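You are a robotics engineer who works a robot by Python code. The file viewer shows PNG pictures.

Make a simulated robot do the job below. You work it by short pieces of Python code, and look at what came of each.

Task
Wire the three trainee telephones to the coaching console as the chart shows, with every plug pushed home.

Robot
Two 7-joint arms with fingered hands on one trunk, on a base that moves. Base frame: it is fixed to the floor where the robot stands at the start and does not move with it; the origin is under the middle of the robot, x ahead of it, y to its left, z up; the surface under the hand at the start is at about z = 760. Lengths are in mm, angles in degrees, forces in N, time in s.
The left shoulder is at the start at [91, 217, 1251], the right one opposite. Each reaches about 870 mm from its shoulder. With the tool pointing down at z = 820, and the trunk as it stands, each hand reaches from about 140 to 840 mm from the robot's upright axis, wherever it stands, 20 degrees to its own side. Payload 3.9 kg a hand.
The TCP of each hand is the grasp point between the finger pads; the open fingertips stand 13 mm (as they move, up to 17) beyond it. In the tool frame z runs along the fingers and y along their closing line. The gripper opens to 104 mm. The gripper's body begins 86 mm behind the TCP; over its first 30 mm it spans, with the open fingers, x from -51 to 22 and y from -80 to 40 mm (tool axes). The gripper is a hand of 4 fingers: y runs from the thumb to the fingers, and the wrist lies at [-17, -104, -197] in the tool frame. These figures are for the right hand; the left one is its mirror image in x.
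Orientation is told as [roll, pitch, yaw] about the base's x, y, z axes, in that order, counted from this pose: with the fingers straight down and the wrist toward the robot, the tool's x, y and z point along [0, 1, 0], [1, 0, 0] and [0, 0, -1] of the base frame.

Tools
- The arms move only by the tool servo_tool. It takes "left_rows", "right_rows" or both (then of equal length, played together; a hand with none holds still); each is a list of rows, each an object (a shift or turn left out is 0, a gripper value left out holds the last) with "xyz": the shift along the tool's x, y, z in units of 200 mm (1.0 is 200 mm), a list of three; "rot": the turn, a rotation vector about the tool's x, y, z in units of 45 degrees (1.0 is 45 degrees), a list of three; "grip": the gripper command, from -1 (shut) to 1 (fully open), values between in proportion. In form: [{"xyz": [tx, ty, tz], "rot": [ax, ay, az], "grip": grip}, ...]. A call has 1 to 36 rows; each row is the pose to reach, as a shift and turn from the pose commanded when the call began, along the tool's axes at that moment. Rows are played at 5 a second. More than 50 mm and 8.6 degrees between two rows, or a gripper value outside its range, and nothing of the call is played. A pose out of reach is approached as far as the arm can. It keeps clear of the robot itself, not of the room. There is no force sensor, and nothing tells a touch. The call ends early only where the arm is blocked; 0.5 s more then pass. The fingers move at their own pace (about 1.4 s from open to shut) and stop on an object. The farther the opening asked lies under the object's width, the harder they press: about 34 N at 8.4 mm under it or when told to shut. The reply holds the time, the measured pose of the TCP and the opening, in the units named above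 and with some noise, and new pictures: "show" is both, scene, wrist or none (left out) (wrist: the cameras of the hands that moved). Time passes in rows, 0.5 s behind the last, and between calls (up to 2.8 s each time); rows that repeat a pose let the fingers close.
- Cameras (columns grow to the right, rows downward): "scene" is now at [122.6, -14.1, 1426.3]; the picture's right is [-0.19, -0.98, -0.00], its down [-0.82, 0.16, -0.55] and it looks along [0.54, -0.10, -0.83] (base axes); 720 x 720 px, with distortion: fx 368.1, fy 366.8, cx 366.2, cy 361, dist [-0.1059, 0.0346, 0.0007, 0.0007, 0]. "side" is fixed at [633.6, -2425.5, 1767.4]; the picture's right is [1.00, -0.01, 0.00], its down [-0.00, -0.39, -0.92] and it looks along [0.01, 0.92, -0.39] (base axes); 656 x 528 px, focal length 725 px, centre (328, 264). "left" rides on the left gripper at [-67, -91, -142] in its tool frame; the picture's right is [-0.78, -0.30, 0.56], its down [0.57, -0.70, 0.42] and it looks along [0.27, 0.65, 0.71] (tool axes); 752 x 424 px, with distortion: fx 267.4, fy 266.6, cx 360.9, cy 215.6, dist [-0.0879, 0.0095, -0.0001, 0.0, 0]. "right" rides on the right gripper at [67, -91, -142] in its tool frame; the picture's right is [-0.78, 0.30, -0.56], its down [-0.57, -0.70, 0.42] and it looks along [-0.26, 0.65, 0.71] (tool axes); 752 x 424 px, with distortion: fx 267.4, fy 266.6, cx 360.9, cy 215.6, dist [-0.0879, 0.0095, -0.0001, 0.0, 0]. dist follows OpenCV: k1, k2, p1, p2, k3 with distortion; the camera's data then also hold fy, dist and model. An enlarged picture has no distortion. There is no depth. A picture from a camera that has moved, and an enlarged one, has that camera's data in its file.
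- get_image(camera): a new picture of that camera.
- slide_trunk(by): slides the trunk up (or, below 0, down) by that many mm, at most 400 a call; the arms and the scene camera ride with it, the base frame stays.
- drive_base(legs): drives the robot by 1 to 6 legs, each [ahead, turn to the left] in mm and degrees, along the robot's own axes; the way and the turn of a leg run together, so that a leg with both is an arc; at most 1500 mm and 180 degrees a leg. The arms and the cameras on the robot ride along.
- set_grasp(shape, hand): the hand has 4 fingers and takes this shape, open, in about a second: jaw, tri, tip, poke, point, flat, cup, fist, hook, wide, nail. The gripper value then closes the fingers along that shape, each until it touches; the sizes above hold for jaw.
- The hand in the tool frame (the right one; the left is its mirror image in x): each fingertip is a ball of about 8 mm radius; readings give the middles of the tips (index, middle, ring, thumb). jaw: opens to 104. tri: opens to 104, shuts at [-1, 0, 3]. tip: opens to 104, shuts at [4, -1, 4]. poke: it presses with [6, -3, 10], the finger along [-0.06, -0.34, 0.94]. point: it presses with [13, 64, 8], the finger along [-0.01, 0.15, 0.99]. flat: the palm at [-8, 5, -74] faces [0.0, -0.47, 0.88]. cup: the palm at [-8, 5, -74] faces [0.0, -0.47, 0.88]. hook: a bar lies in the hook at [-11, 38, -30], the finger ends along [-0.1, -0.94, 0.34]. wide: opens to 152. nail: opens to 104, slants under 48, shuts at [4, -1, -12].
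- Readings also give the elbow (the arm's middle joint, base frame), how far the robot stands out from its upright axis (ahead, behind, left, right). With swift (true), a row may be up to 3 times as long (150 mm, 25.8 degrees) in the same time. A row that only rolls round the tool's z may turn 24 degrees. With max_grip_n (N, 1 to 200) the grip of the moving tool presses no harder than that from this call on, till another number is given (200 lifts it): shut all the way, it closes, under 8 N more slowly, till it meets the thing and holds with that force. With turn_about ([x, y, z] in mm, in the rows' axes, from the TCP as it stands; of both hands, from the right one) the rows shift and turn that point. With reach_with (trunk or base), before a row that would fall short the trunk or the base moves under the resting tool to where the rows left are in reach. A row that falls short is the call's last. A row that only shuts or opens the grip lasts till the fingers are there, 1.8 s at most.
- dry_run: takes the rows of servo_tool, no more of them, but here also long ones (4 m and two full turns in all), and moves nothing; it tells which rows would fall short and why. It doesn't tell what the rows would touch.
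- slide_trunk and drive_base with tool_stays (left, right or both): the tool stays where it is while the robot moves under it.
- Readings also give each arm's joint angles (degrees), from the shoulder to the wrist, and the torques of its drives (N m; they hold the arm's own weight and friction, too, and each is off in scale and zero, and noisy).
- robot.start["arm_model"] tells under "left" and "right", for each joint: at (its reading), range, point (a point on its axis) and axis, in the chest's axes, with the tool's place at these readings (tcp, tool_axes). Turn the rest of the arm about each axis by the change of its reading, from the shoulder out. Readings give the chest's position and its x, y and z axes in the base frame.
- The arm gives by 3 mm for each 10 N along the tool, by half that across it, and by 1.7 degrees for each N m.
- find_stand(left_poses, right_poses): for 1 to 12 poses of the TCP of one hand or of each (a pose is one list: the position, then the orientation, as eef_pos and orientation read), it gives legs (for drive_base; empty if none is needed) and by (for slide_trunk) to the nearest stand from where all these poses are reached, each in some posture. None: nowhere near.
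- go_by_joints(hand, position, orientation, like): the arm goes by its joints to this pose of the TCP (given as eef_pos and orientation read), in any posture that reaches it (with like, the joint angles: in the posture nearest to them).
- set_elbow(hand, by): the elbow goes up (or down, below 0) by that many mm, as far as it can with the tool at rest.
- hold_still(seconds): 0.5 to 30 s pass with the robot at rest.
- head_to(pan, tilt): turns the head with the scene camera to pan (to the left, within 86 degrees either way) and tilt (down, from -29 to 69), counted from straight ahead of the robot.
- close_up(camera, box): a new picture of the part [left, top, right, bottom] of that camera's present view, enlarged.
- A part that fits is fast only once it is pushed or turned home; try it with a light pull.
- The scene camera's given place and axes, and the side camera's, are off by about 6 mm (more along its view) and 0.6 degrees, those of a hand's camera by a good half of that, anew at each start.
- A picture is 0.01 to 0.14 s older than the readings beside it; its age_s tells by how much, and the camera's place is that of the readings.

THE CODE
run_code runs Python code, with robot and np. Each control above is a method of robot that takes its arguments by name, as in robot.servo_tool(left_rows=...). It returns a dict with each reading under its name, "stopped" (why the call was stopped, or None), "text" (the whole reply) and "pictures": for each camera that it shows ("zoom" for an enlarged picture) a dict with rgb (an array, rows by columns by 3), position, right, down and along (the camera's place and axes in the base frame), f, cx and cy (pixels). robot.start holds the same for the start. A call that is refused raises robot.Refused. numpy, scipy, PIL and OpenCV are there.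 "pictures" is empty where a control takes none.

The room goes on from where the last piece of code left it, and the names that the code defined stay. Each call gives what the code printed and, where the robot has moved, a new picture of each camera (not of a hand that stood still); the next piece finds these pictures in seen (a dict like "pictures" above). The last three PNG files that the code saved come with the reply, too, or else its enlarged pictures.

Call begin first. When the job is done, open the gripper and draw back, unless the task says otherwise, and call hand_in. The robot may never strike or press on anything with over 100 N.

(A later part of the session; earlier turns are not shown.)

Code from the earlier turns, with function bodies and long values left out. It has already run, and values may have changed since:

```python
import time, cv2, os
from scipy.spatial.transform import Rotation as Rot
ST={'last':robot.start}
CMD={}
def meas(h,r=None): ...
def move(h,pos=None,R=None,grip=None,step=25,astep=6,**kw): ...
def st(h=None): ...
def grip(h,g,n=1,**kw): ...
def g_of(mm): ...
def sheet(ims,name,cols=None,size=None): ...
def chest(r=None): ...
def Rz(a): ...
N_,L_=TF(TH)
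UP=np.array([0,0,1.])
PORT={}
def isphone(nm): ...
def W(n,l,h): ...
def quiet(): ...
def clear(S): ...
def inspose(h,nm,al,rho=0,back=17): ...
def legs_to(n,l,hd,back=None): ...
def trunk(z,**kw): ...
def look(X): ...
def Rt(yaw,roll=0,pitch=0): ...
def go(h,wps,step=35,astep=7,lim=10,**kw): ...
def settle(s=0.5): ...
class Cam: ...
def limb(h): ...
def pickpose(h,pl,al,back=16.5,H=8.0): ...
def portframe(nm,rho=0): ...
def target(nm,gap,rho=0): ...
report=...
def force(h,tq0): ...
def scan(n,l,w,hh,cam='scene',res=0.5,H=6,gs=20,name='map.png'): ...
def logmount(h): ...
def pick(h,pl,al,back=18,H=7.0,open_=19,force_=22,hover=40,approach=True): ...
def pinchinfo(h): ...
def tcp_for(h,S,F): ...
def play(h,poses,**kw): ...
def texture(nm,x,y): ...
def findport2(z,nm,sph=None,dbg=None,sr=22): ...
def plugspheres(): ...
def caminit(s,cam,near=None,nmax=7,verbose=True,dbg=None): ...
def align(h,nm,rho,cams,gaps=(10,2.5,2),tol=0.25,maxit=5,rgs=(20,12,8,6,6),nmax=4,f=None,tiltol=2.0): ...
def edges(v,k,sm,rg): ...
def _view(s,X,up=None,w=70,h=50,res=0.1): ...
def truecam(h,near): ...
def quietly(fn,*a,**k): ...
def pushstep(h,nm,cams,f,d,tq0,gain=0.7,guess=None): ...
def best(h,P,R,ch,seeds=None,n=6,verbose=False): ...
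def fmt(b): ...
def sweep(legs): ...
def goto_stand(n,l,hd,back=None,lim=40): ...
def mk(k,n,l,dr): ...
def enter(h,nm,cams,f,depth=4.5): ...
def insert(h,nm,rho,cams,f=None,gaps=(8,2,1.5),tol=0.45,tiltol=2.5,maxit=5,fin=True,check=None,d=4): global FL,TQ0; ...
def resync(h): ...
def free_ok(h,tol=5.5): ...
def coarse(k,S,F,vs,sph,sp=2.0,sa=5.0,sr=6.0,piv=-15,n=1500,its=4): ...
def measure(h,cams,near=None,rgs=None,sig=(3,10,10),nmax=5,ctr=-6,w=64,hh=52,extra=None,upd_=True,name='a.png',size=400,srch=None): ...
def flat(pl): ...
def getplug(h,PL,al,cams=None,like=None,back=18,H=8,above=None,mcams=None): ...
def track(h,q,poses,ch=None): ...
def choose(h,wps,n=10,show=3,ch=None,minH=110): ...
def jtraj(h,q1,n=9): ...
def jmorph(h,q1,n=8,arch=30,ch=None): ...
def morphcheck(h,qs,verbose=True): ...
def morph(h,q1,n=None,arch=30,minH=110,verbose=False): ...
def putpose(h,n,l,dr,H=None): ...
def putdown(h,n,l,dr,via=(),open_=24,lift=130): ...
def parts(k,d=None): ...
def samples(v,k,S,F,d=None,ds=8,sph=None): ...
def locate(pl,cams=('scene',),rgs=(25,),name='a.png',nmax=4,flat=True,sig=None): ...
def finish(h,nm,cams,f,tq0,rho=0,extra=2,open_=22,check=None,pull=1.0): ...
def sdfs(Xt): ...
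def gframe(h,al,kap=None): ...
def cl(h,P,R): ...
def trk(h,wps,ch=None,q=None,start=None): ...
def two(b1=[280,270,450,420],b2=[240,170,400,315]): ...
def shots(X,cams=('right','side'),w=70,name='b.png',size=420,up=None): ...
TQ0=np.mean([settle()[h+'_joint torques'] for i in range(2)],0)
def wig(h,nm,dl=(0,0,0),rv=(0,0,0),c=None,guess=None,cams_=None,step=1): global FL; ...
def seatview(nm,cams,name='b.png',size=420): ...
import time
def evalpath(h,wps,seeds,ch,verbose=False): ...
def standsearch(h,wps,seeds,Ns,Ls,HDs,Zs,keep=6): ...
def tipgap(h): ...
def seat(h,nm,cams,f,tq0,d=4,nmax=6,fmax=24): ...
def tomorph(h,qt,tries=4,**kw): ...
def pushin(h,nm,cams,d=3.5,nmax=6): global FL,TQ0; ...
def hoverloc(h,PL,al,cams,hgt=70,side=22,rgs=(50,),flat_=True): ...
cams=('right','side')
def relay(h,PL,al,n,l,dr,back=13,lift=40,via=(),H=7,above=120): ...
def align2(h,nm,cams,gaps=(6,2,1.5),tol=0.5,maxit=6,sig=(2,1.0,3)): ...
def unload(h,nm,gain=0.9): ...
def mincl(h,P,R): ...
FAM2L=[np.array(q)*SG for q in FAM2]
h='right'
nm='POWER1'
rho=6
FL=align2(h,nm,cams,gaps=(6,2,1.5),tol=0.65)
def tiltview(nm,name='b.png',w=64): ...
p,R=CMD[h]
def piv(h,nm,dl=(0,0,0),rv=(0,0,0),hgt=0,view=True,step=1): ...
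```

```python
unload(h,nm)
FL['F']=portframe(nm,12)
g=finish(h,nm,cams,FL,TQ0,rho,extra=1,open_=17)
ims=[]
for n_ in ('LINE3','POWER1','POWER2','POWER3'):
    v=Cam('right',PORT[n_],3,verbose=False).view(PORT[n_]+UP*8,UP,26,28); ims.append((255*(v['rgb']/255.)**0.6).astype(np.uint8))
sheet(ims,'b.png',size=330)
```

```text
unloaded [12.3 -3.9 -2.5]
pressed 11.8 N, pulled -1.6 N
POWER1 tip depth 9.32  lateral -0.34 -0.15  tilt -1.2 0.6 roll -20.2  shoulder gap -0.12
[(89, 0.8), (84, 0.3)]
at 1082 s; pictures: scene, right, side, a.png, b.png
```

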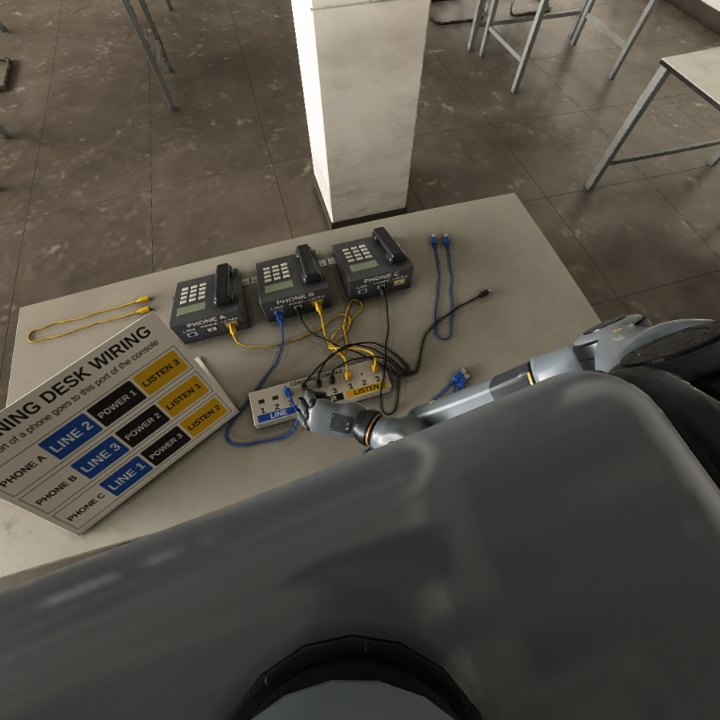

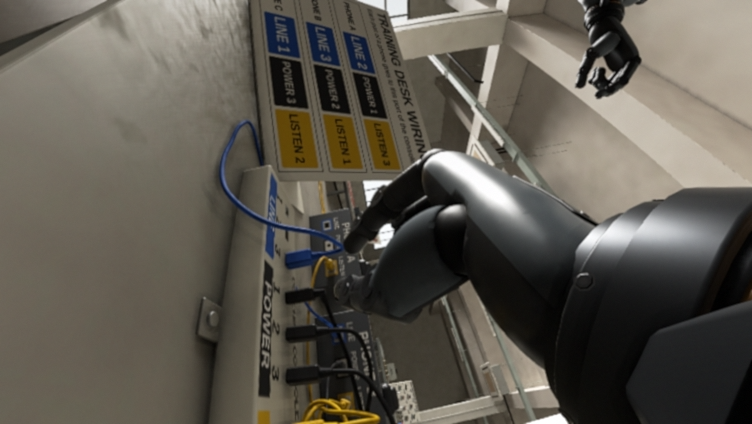

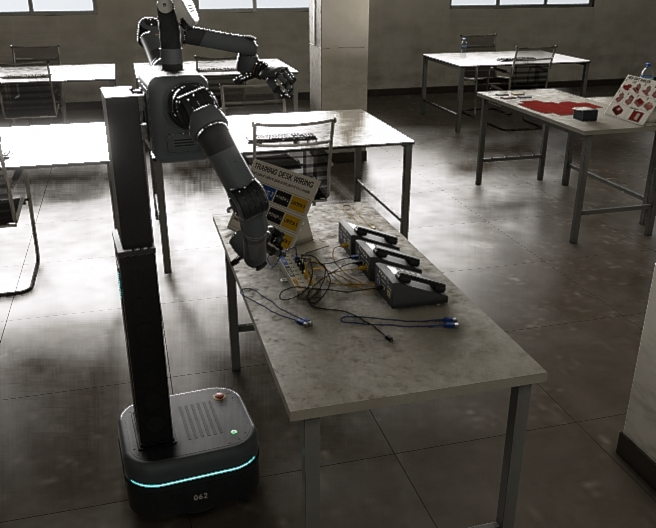

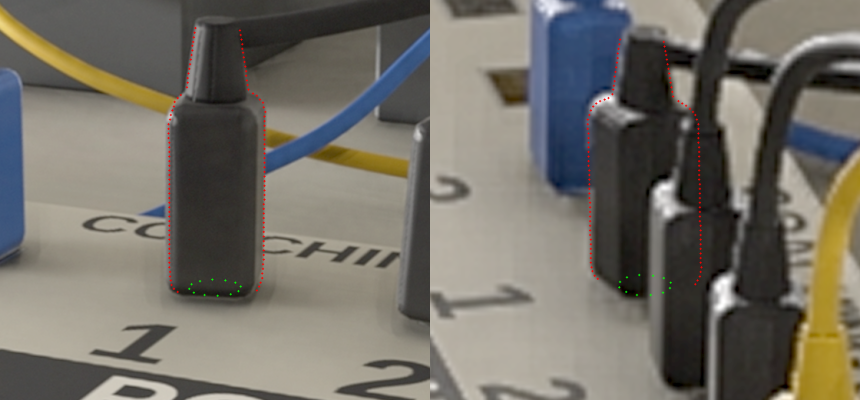

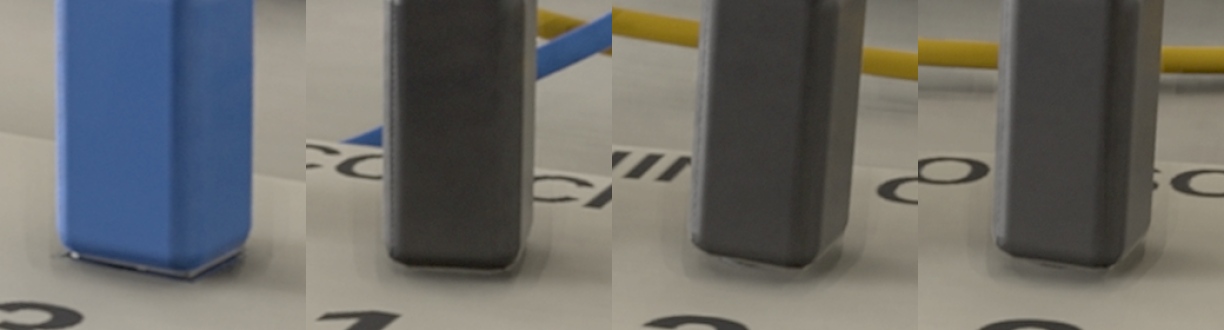

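```python
p,R=CMD[h]; go(h,[(p+UP*120,R),(W(40,0,330),Rz(-30)@R)]); settle()
PLk=locate(mk('POWER',160,-500,-60),('scene','side'),rgs=(150,),flat=True,name='a.png')
im=scan(120,-430,300,240,cam='scene',res=0.5,gs=20,name='b.png')
```

```text
plug at [ 146.1 -501.9    6. ] dir -75.3 pitch -0.1 roll -1.3 [(115, 0.3), (94, 0.3)]
at 1085 s; pictures: scene, right, side, a.png, b.png
```

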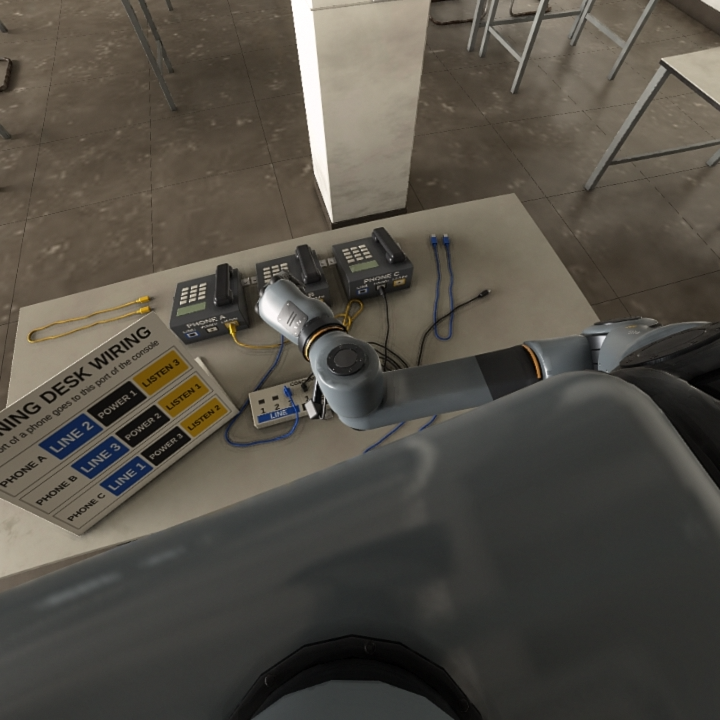

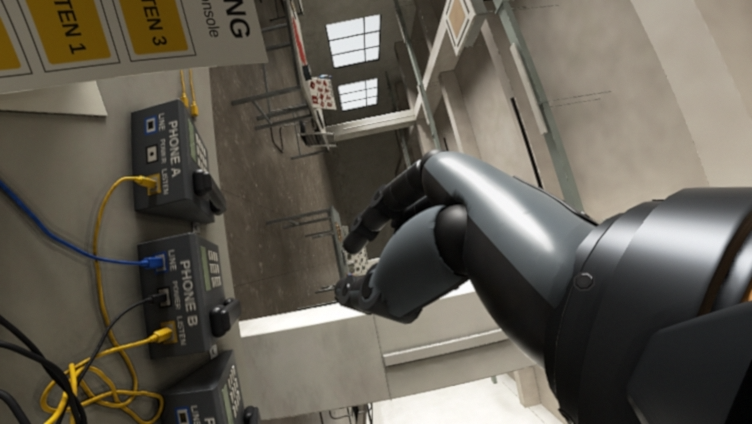

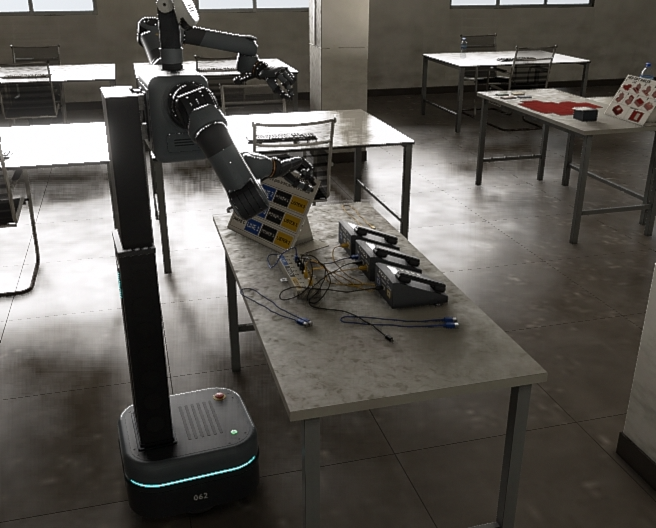

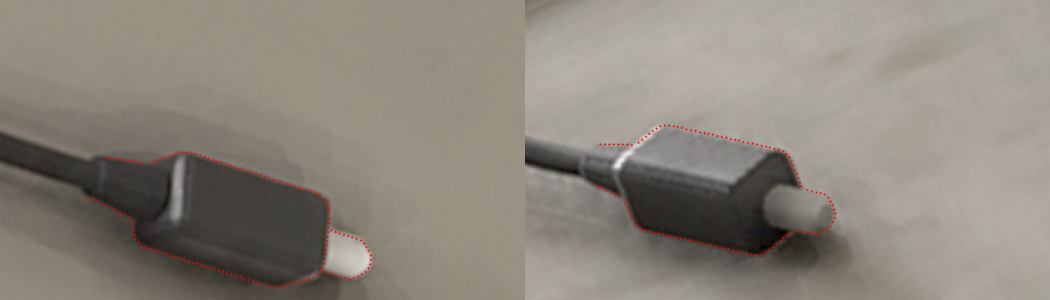

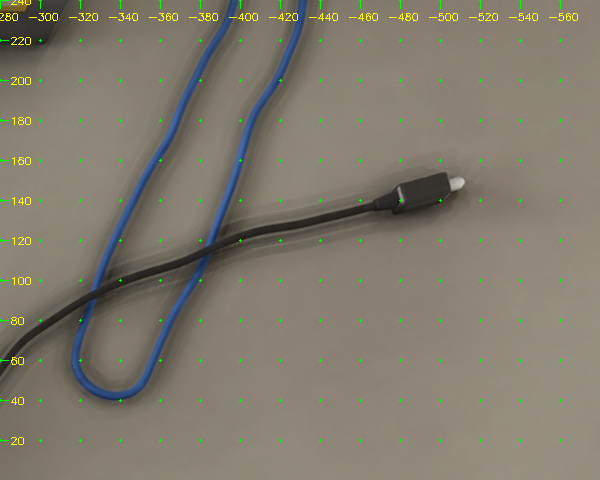

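```python
hl='left'; nm='APOWER'; al=58
Pp,Rp=pickpose(hl,PLk,al,18,7); Pi,Ri=inspose(hl,nm,al,0)
Rm=pickpose(hl,mk('POWER',0,0,-30),al,18,7)[1]
wA=[(Pp+UP*100,Rp),(Pp,Rp),(Pp+UP*100,Rp),(W(140,-250,260),Rm),(W(130,60,220),Ri),(Pi-N_*50-L_*40+UP*100,Ri),(Pi-N_*25+UP*20,Ri),(Pi-N_*25,Ri),(Pi+N_*8,Ri)]
t0=time.time()
res=standsearch(hl,wA,FAM2L+[np.array([90,60,-105,120,-120,60,30.]),np.array([100,30,-110,110,-110,60,40.])],(-420,-390),(-400,-320,-240),(-30,-15,0),(1220,),10); print(time.time()-t0); quiet()
```

```text
(-420, -320, 0, 1220) sc 27 ([94.0, 15.0, -103.0, 76.0, -124.0, 53.0, -36.0], [73.0, 64.0, -118.0, 57.0, -109.0, 42.0, -28.0]) m 27 clr 57 body 170
(-390, -320, 0, 1220) sc 23 ([96.0, 15.0, -104.0, 82.0, -126.0, 55.0, -30.0], [76.0, 68.0, -122.0, 66.0, -113.0, 42.0, -21.0]) m 23 clr 62 body 172
(-420, -400, 0, 1220) sc 22 ([93.0, 29.0, -106.0, 90.0, -130.0, 51.0, -33.0], [66.0, 63.0, -116.0, 41.0, -94.0, 34.0, -48.0]) m 24 clr 44 body 191
(-390, -400, 0, 1220) sc 21 ([95.0, 29.0, -107.0, 96.0, -132.0, 54.0, -27.0], [70.0, 68.0, -122.0, 52.0, -100.0, 32.0, -39.0]) m 21 clr 49 body 192
(-420, -320, -15, 1220) sc 19 ([90.0, 36.0, -103.0, 92.0, -131.0, 59.0, -26.0], [72.0, 83.0, -127.0, 68.0, -110.0, 36.0, -20.0]) m 19 clr 64 body 200
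(-420, -240, -15, 1220) sc 18 ([93.0, 21.0, -104.0, 76.0, -123.0, 58.0, -29.0], [78.0, 80.0, -127.0, 78.0, -117.0, 45.0, -8.0]) m 18 clr 74 body 177
(-420, -400, -15, 1220) sc 16 ([86.0, 51.0, -104.0, 105.0, -137.0, 58.0, -27.0], [63.0, 82.0, -127.0, 52.0, -88.0, 25.0, -42.0]) m 16 clr 47 body 198
(-390, -240, 0, 1220) sc 14 ([96.0, 1.0, -102.0, 64.0, -120.0, 56.0, -36.0], [80.0, 64.0, -121.0, 75.0, -118.0, 51.0, -10.0]) m 14 clr 70 body 139
(-390, -240, -15, 1220) sc 14 ([94.0, 20.0, -105.0, 81.0, -124.0, 60.0, -23.0], [81.0, 83.0, -132.0, 85.0, -122.0, 46.0, -2.0]) m 14 clr 79 body 178
(-390, -320, -15, 1220) sc 13 ([91.0, 35.0, -105.0, 97.0, -132.0, 62.0, -21.0], [76.0, 86.0, -133.0, 75.0, -116.0, 35.0, -13.0]) m 13 clr 70 body 177
18.4568190574646
at 1085 s; pictures: n.png
```

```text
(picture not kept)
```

```python
h='right'; p,R=CMD[h]
Rpark=Rt(0,0,0) if False else pickpose(h,mk('POWER',0,0,75),80,18,7)[1]
wp=[(W(60,-250,380),pickpose(h,mk('POWER',0,0,70),50,18,7)[1]),(W(-110,-430,400),Rpark)]
trk(h,wp); r=go(h,wp); settle(); st(h)
for back in (None,150,250):
    lg=legs_to(-420,-320,0,back); print(np.round(lg).tolist(),sweep(lg))
quiet()
```

```text
[  60. -250.  380.] q [-27.  60.   5. 141.  36. -58.  94.] m -10 clr 300 body 57 other 314
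[-110. -430.  400.] q [-65.  39.  45. 143.  49. -65.  49.] m -141 clr 451 body 171 other 312
DRY: 24 right hand would fall short: row 22, 23, 24 (row 22: joint 2, 4 at its end (1 is at the shoulder); short by 31.0 mm and 4.0 degrees; another posture of the arm reaches the last pose; with reach_with the robot looks for a place from which the rows are in reach)
right [602.6, -134.4, 1089.3] [-45.7, -24.9, 66.7] gap 18.1 q [17.1, 44.1, -72.1, 123.3, -48.0, -66.5, 47.5] elb [439.4, -570.1, 1180.9]
t 1085.7 base [148.7, -252.6, 19.8] chest [149.8, -251.8, 1391.9] head [-22.2, 64.9]
[[0.0, 86.0], [-323.0, 0.0], [0.0, -91.0]] (np.float64(149.2344700550641), 'chart')
[[0.0, 86.0], [-323.0, 0.0], [0.0, -91.0]] (np.float64(149.2344700550641), 'chart')
[[0.0, 86.0], [-323.0, 0.0], [0.0, -91.0]] (np.float64(149.2344700550641), 'chart')
at 1086 s; pictures: scene, side, n.png
```

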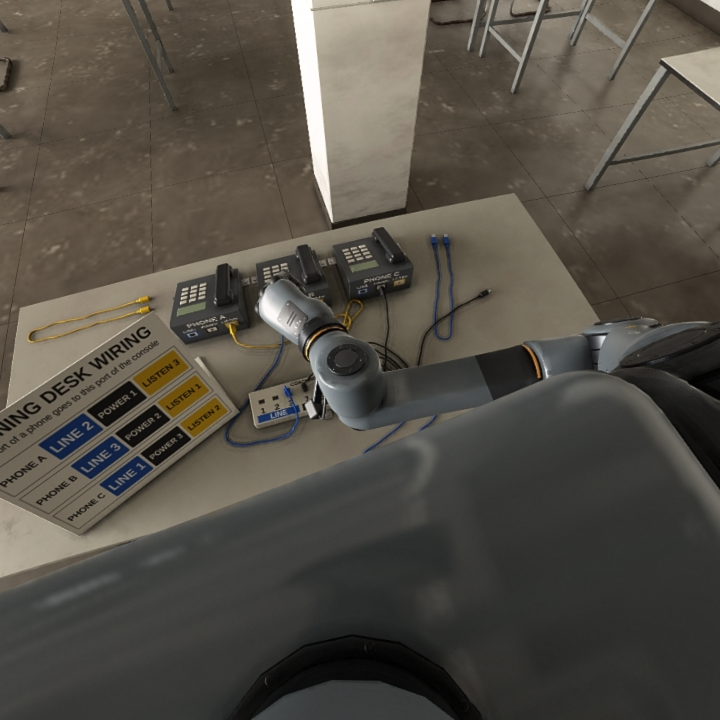

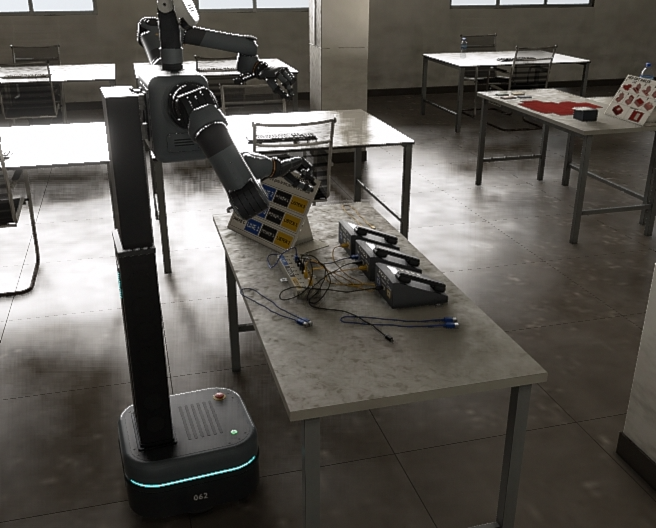

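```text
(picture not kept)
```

```python
r=settle(); print([ (k,v) for k,v in r.items() if 'stand' in k or 'out' in k or 'reach' in k]); print(r['text'][-900:]); quiet()
```

```text
[('stands out', [526.0, 240.0, 549.0, 467.0])]
 -3.3, -44.7], [29.8, -6.3, -53.7], [0.0, -19.7, 1.8]]
left_joint angles: [46.1, 122.8, -49.7, 116.6, -164.0, -42.6, -107.3]
left_joint torques: [7.02, 9.01, 7.43, -4.12, 0.65, 0.05, 0.09]
left_elbow: [43.3, 219.1, 1530.1]
right_eef_pos: [602.6, -134.3, 1089.2]
right_orientation: [-45.7, -24.9, 66.7]
right_finger_gap: 18.1
right_shape: tip
right_fingertips: [[7.0, 15.9, 3.5], [-11.4, -4.4, -46.2], [-30.2, -7.2, -54.4], [1.0, -18.0, 3.5]]
right_joint angles: [17.1, 44.1, -72.1, 123.3, -48.0, -66.5, 47.5]
right_joint torques: [7.31, 1.36, 5.42, 7.71, -1.15, 0.06, 0.08]
right_elbow: [439.0, -571.4, 1177.7]
trunk travel left (down, up): [-844.0, 96.0]
robot x, y, heading: [148.7, -252.6, 19.8]
stands out: [526.0, 240.0, 549.0, 467.0]
chest position: [149.8, -251.7, 1391.9]
chest axes: [[0.9416, 0.3367, -0.0001], [-0.3367, 0.9416, -0.0001], [0.0001, 0.0002, 1.0]]
head pan, tilt: [-22.2, 64.9]
at 1086 s; pictures: scene, side, n.png
```

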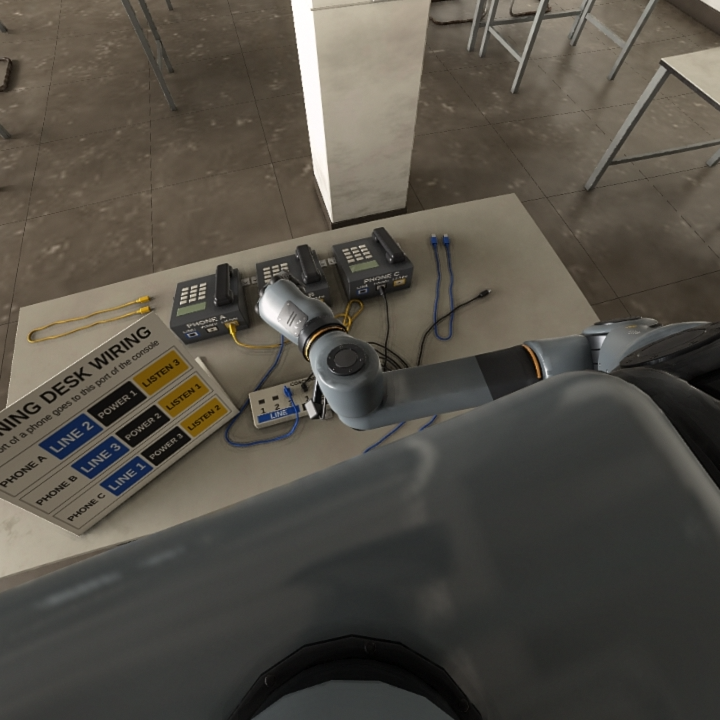

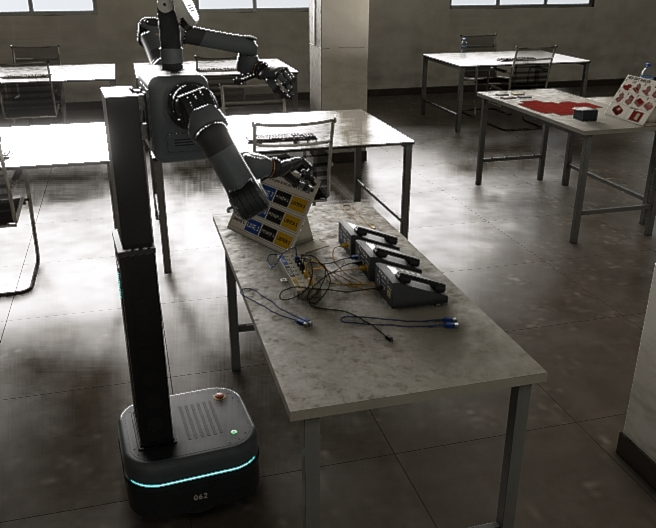

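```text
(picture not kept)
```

```python
Rpark=pickpose(h,mk('POWER',0,0,30),60,18,7)[1]
wp=[(W(110,-250,340),pickpose(h,mk('POWER',0,0,60),50,18,7)[1]),(W(20,-560,360),Rpark)]
trk(h,wp); r=go(h,wp); settle(); st(h)
if r is not None:
    goto_stand(-420,-320,0)
look(W(120,-300,0)); st('left'); quiet()
```

```text
[ 110. -250.  340.] q [-14.  50.  -8. 131.  21. -63. 101.] m 10 clr 294 body 60 other 315
[  20. -560.  360.] q [-37.  52.  29. 121.  35. -66.  95.] m 12 clr 390 body 186 other 314
right [729.2, -681.6, 1120.8] [29.1, 9.0, -60.6] gap 18.1 q [-35.4, 51.0, 29.0, 120.2, 34.7, -67.0, 93.9] elb [247.6, -692.1, 1251.1]
t 1093.2 base [148.7, -252.6, 19.8] chest [148.4, -253.1, 1390.0] head [-22.2, 64.9]
legs [[0.0, 86.0], [-323.0, 0.0], [0.0, -91.0]] sweep (np.float64(99.9052745422623), 'chart')
stand [-415. -319.] 0.9 z 1392.4
left [645.0, -160.2, 1327.3] [20.3, -36.2, -56.2] gap 22.8 q [46.0, 122.8, -49.6, 116.5, -163.9, -42.7, -107.4] elb [169.2, -86.1, 1532.7]
t 1104.1 base [243.0, -558.3, 15.6] chest [242.6, -560.2, 1392.4] head [1.3, 62.9]
at 1104 s; pictures: scene, right, left, side, n.png
```

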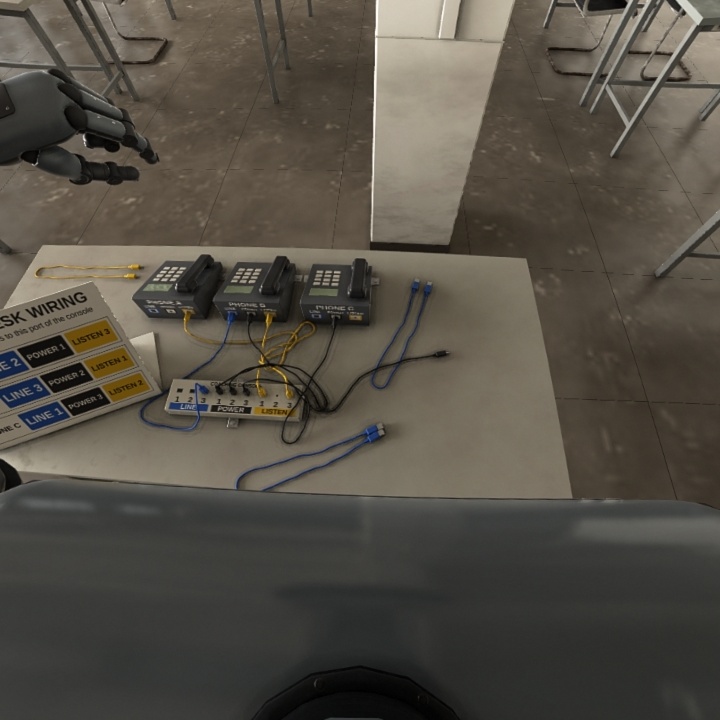

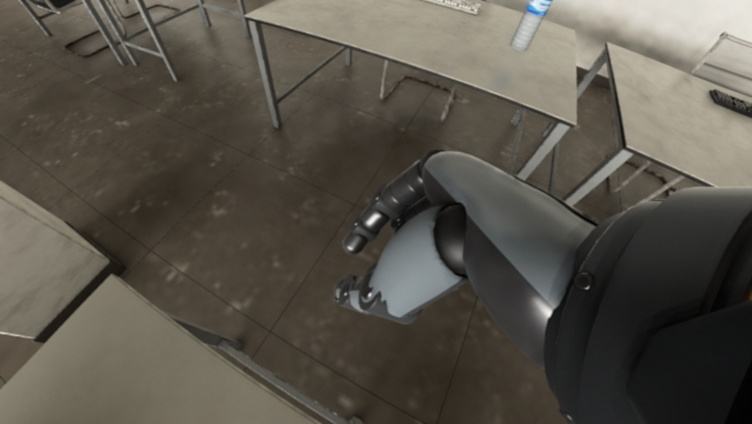

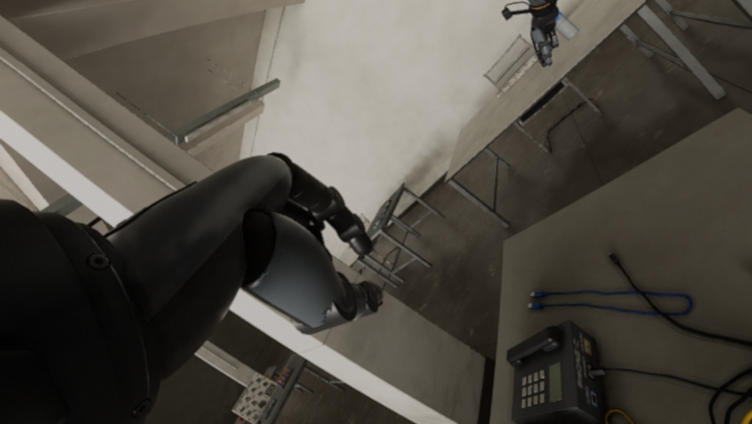

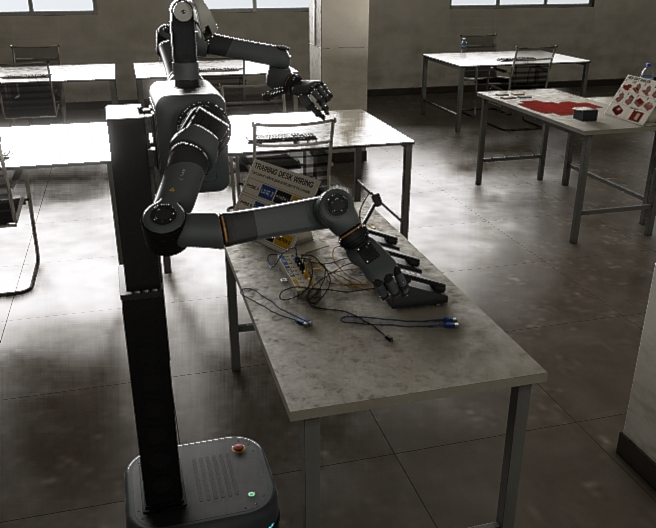

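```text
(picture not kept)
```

```python
h='left'; c,C=chest(); ch=(c+UP*(1220-c[2]),C)
o=evalpath(h,[(Pp+UP*140,Rp)]+wA,FAM2L+[np.array([94,15,-103,76,-124,53,-36.])],ch); print(o[0],o[1].round(),o[2].round(),o[3:])
r=tomorph(h,o[1])
if r is not None:
    S=limb('right'); S[:,2]-=172; print(clear(S)[:2]); trunk(1220); st('right')
    grip(h,g_of(22),2)
    PL2=hoverloc(h,PLk,al,('left','scene'),rgs=(50,),flat_=False); st(h)
```

```text
26.906534060249598 [  98.   17. -101.   80. -121.   55.  -38.] [  74.   63. -117.   58. -110.   43.  -27.] (np.float64(26.906534060249598), np.float64(58.162556072279415), np.float64(168.1038607300909))
morph 5 env,other,body,H [239. 289. 184. 319.]
left [822.5, -574.7, 1083.3] [-30.9, 9.6, 44.9] gap 22.8 q [97.4, 18.2, -99.7, 80.1, -121.0, 55.6, -38.6] elb [559.1, -282.5, 1435.0]
t 1111.7 base [242.9, -558.3, 15.6] chest [244.2, -560.3, 1388.3] head [1.3, 62.9]
(np.float64(229.42877788567588), 'table')
right [791.5, -1029.1, 953.0] [28.9, 9.0, -65.2] gap 18.1 q [-35.8, 51.7, 28.5, 120.1, 34.4, -66.8, 95.1] elb [311.3, -1009.8, 1084.7]
t 1114.3 base [243.0, -558.3, 15.6] chest [243.0, -561.4, 1224.3] head [1.3, 62.9]
plug at [ 146.2 -501.7    6. ] dir -76.3 pitch 3.6 roll -0.1 [(113, 0.5)]
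left [800.1, -576.6, 837.4] [-30.8, 9.5, 44.7] gap 24.4 q [91.1, 12.0, -105.0, 77.3, -129.9, 53.6, -30.0] elb [564.2, -300.6, 1225.3]
t 1116.5 base [243.0, -558.3, 15.6] chest [243.4, -561.6, 1224.2] head [1.3, 62.9]
at 1116 s; pictures: scene, right, left, side, a.png
```

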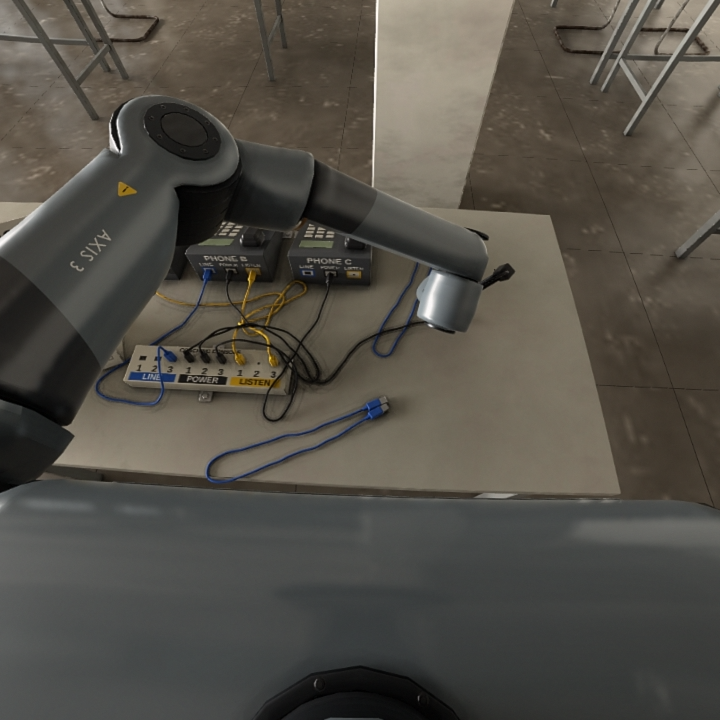

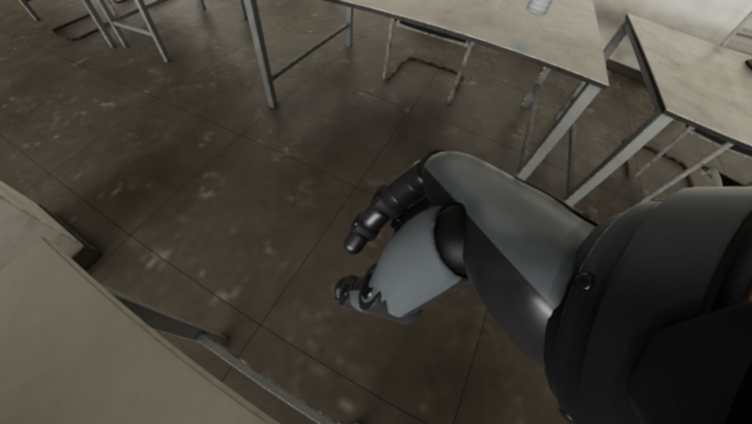

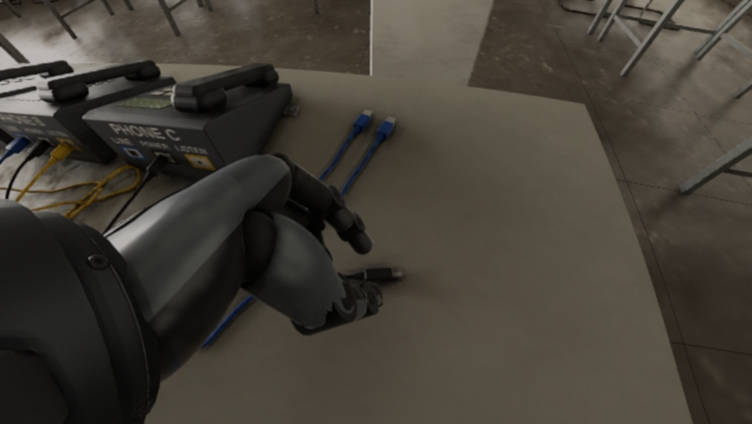

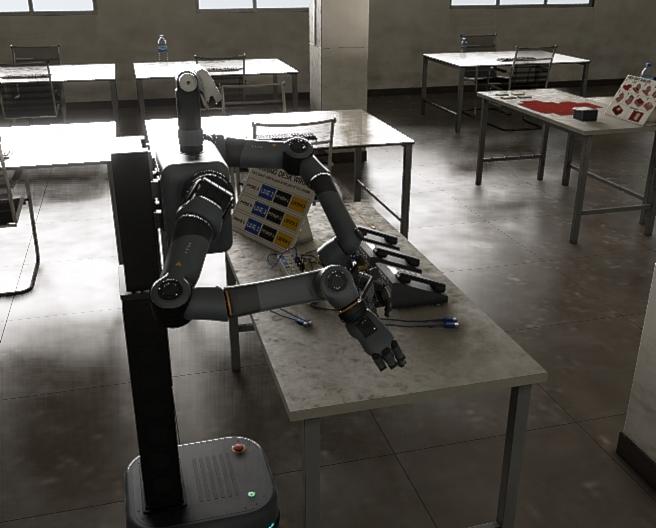

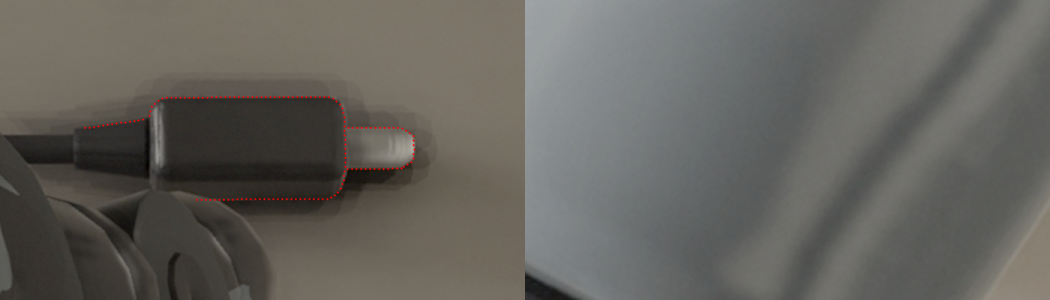

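```python
if pick(h,flat(PL2),al,back=18,H=7):
    f=measure(h,('left','side'),rgs=(30,),nmax=3,name='a.png',size=330); pinchinfo(h); print(tipgap(h))
```

```text
tcp error [-0.6 -0.1 -1.6]
at table: off [1.7 0.1 3.5] [[-8.1, 15.9, 4.2], [0.0, -18.3, 4.0]]
closed: off [ 0.4 -1.4  2.9] [[-8.2, 8.8, 3.6], [2.1, -10.4, 2.7]] 9.0
lifted [[-7.3, 9.3, 4.1], [0.0, -12.6, 1.8]] 9.1
left located on ['CLISTEN', 'CLINE'] [-0.   1.1  0.8] maxres 0.1
side located on ['LINE1'] [-0. -0. -0.] maxres 0.0
shift in plug axes [-2.08 -1.1  -1.71] turn [-0.7 -3.3  1.3] [(83, 0.2), (42, 0.4)]
pinch in plug frame [-15.7   2.5   2.7] alpha 59.4 u [ 0.35 -0.94 -0.04]
7.198922388766249
at 1126 s; pictures: scene, left, side, a.png
```

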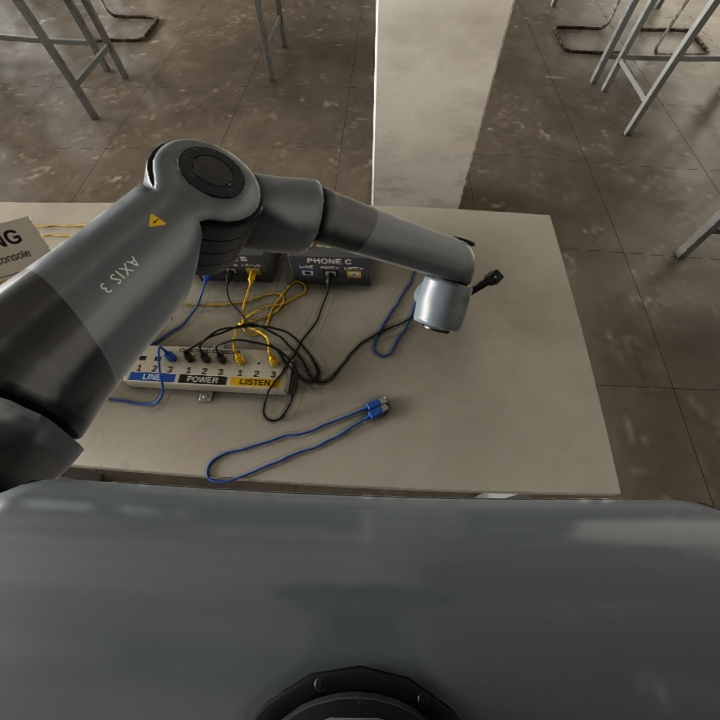

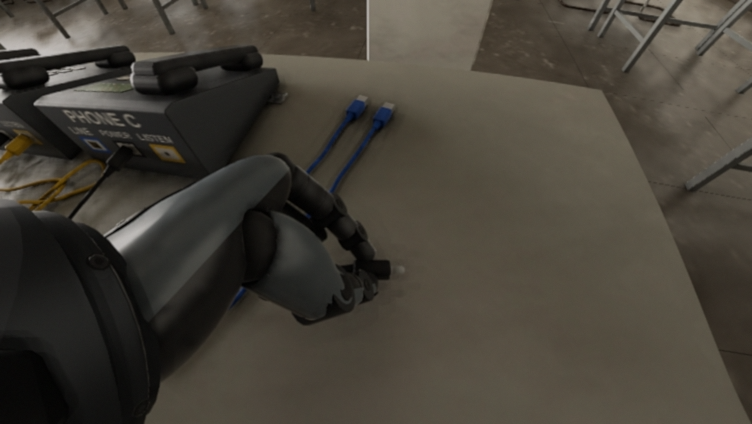

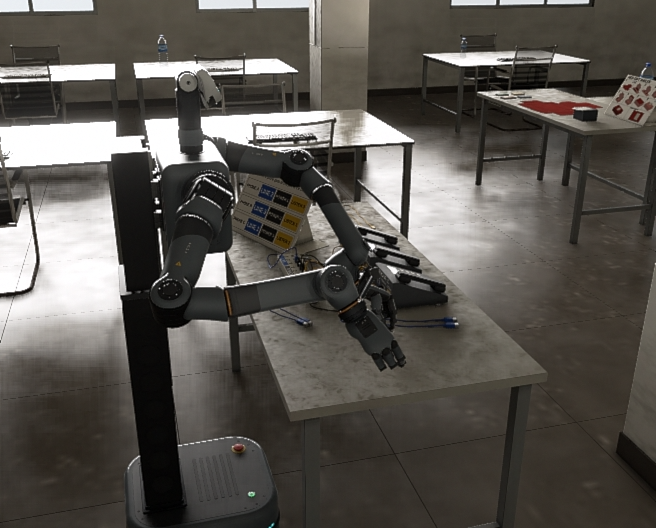

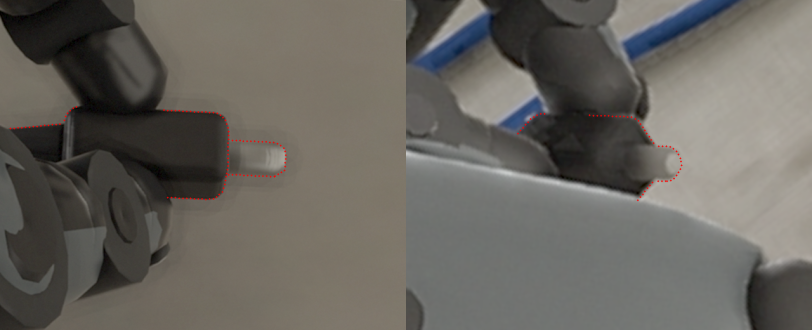

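```python
p,R=CMD['right']; wp=[(W(-200,-1020,130),Rz(-20)@R),(W(-430,-1000,20),Rz(-45)@R)]
trk('right',wp); go('right',wp); settle(); st('right')
resync(h); p,R=CMD[h]; rho=0; Pt,Rtg=tcp_for(h,*target(nm,20,rho)); print(cl(h,*tcp_for(h,*target(nm,-9,rho))))
wp=[(p+UP*110,R),(W(160,-300,270),Rm),(W(150,-50,270),Rtg)]
trk(h,wp); r=go(h,wp,step=18); settle(); st(h); print(tipgap(h)); look(W(100,-50,30)); two([230,270,470,470],[240,190,420,345])
```

```text
[ -200. -1020.   130.] q [-52.  34.  40. 114.  32. -55.  92.] m 14 clr 261 body 161 other 307
[ -430. -1000.    20.] q [-59.   7.  40. 106.  17. -40.  98.] m 7 clr 232 body 44 other 306
right [400.8, -1224.2, 778.3] [28.9, 9.1, -110.0] gap 18.1 q [-53.9, 3.3, 45.8, 105.5, 19.1, -42.9, 89.4] elb [144.1, -826.2, 1040.6]
t 1130.4 base [243.0, -558.3, 15.6] chest [243.7, -560.7, 1223.1] head [1.3, 62.9]
{'table': 42, 'chart': 46, 'A': 12, 'plugs': 15}
[ 143. -477.  148.] q [  97.   18. -101.   80. -121.   54.  -39.] m 34 clr 186 body 180 other 308
[ 160. -300.  270.] q [ 107.   39.  -98.   95. -107.   84.  -14.] m 31 clr 274 body 187 other 308
[150. -50. 270.] q [ 104.   67. -107.  102. -104.   89.   -6.] m 26 clr 317 body 199 other 308
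left [717.6, -158.1, 1031.9] [-29.6, 9.0, 124.0] gap 8.4 q [104.5, 67.7, -106.3, 103.0, -104.5, 90.1, -5.5] elb [416.8, -99.3, 1346.6]
t 1138.7 base [243.0, -558.3, 15.6] chest [244.6, -560.6, 1221.8] head [1.3, 62.9]
7.526368185506236
at 1140 s; pictures: scene, right, left, side, a.png, b.png
```

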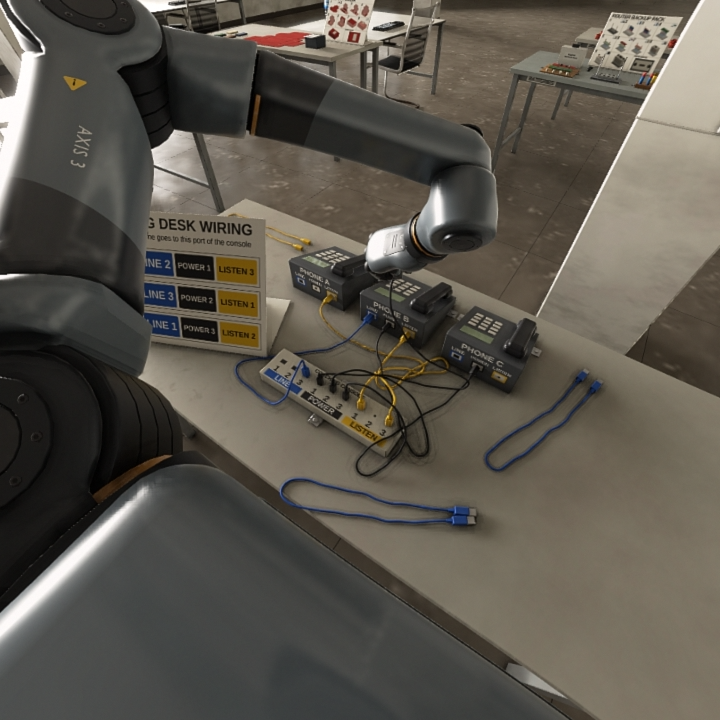

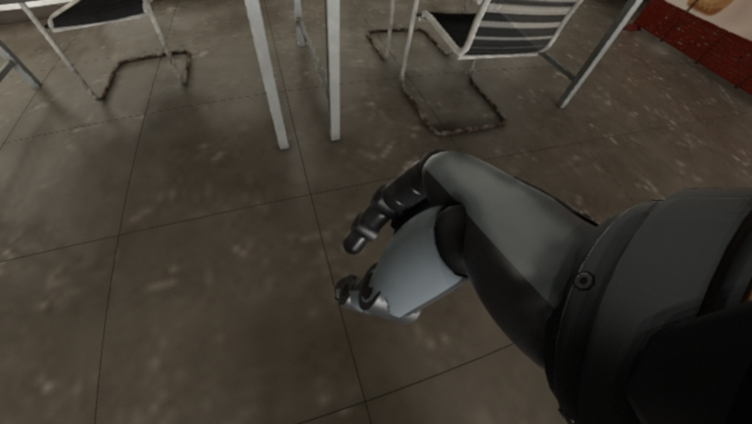

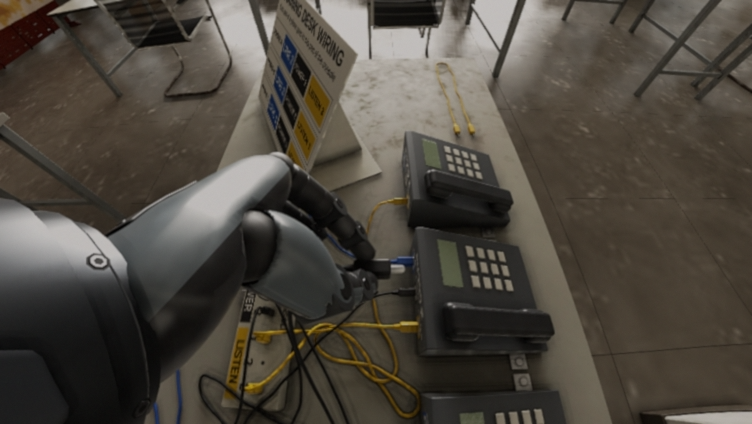

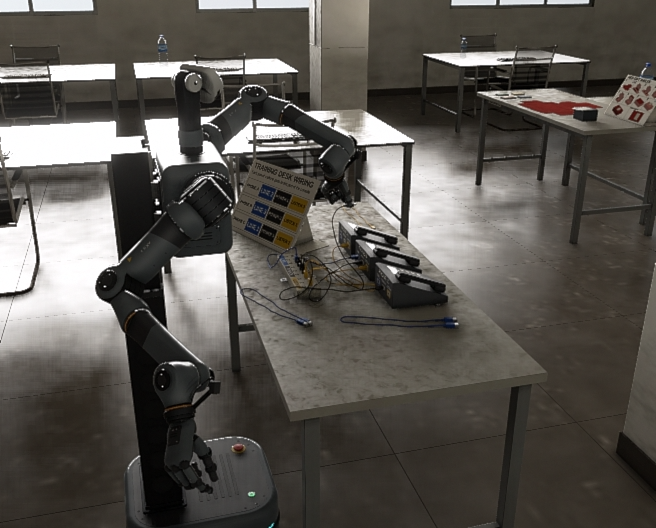

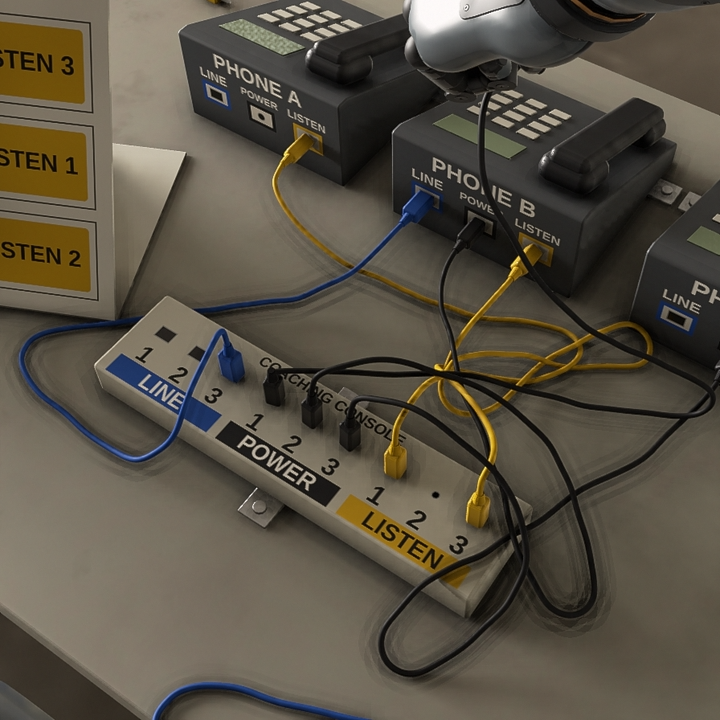

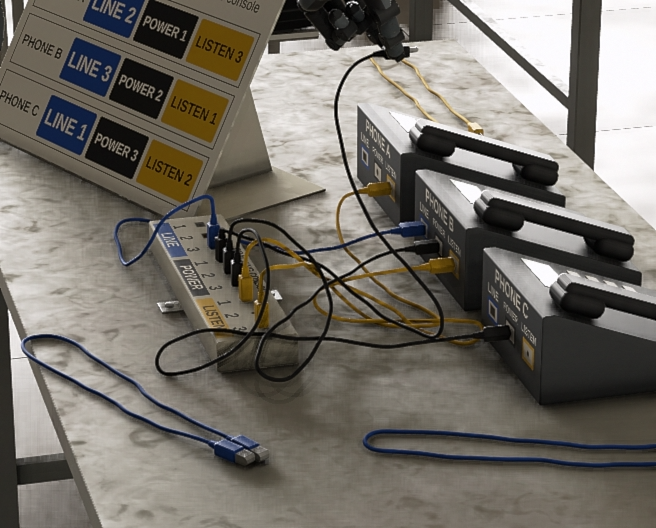

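```python
wp=[(W(140,110,200),Rtg),(Pt-N_*30-L_*30+UP*80,Rtg),(Pt-N_*10+UP*15,Rtg),(Pt,Rtg)]
trk(h,wp); r=go(h,wp,step=15,lim=8); settle(); st(h); print(tipgap(h))
cams=('left','side')
f=measure(h,cams,near=PORT[nm],ctr=0,nmax=4,rgs=(50,),sig=(3,10,10),size=400,name='c.png'); report(f,nm); pinchinfo(h)
two([230,230,470,430],[240,190,420,345])
```

```text
[140. 110. 200.] q [  96.   84. -114.  101. -115.   73.  -17.] m 28 clr 226 body 242 other 309
[138. 190. 122.] q [  86.   82. -118.   89. -118.   58.  -19.] m 29 clr 119 body 266 other 310
[158. 220.  57.] q [  77.   72. -117.   73. -116.   49.  -20.] m 29 clr 66 body 266 other 310
[168. 220.  42.] q [  75.   69. -117.   68. -115.   47.  -21.] m 30 clr 62 body 263 other 311
CLEARANCE  (np.float64(1.44264960158743), 'chart', 23, 'hand') 27
left [717.5, -158.0, 1031.9] [-29.6, 9.0, 124.0] gap 8.4 q [104.5, 67.7, -106.3, 103.0, -104.5, 90.1, -5.5] elb [416.8, -99.3, 1346.6]
t 1140.7 base [243.0, -558.3, 15.6] chest [244.6, -560.5, 1221.8] head [32.6, 52.5]
7.526368185506236
left located on ['APOWER', 'ALINE', 'LISTEN2'] [ 0.8  1.2 -1.2] maxres 0.06
side located on ['APOWER', 'ALINE', 'LINE1', 'CLINE'] [-0.3 -0.   0.3] maxres 0.09
shift in plug axes [-3.55  1.63 -0.33] turn [0.1 0.3 2. ] [(78, 0.2), (74, 0.3)]
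APOWER tip depth -41.43  lateral 229.65 269.51  tilt 2.0 -0.3 roll -0.7  shoulder gap 50.63
pinch in plug frame [-13.6   2.    0.3] alpha 61.3 u [ 0.35 -0.94 -0.04]
at 1141 s; pictures: scene, side, c.png, a.png, b.png
```

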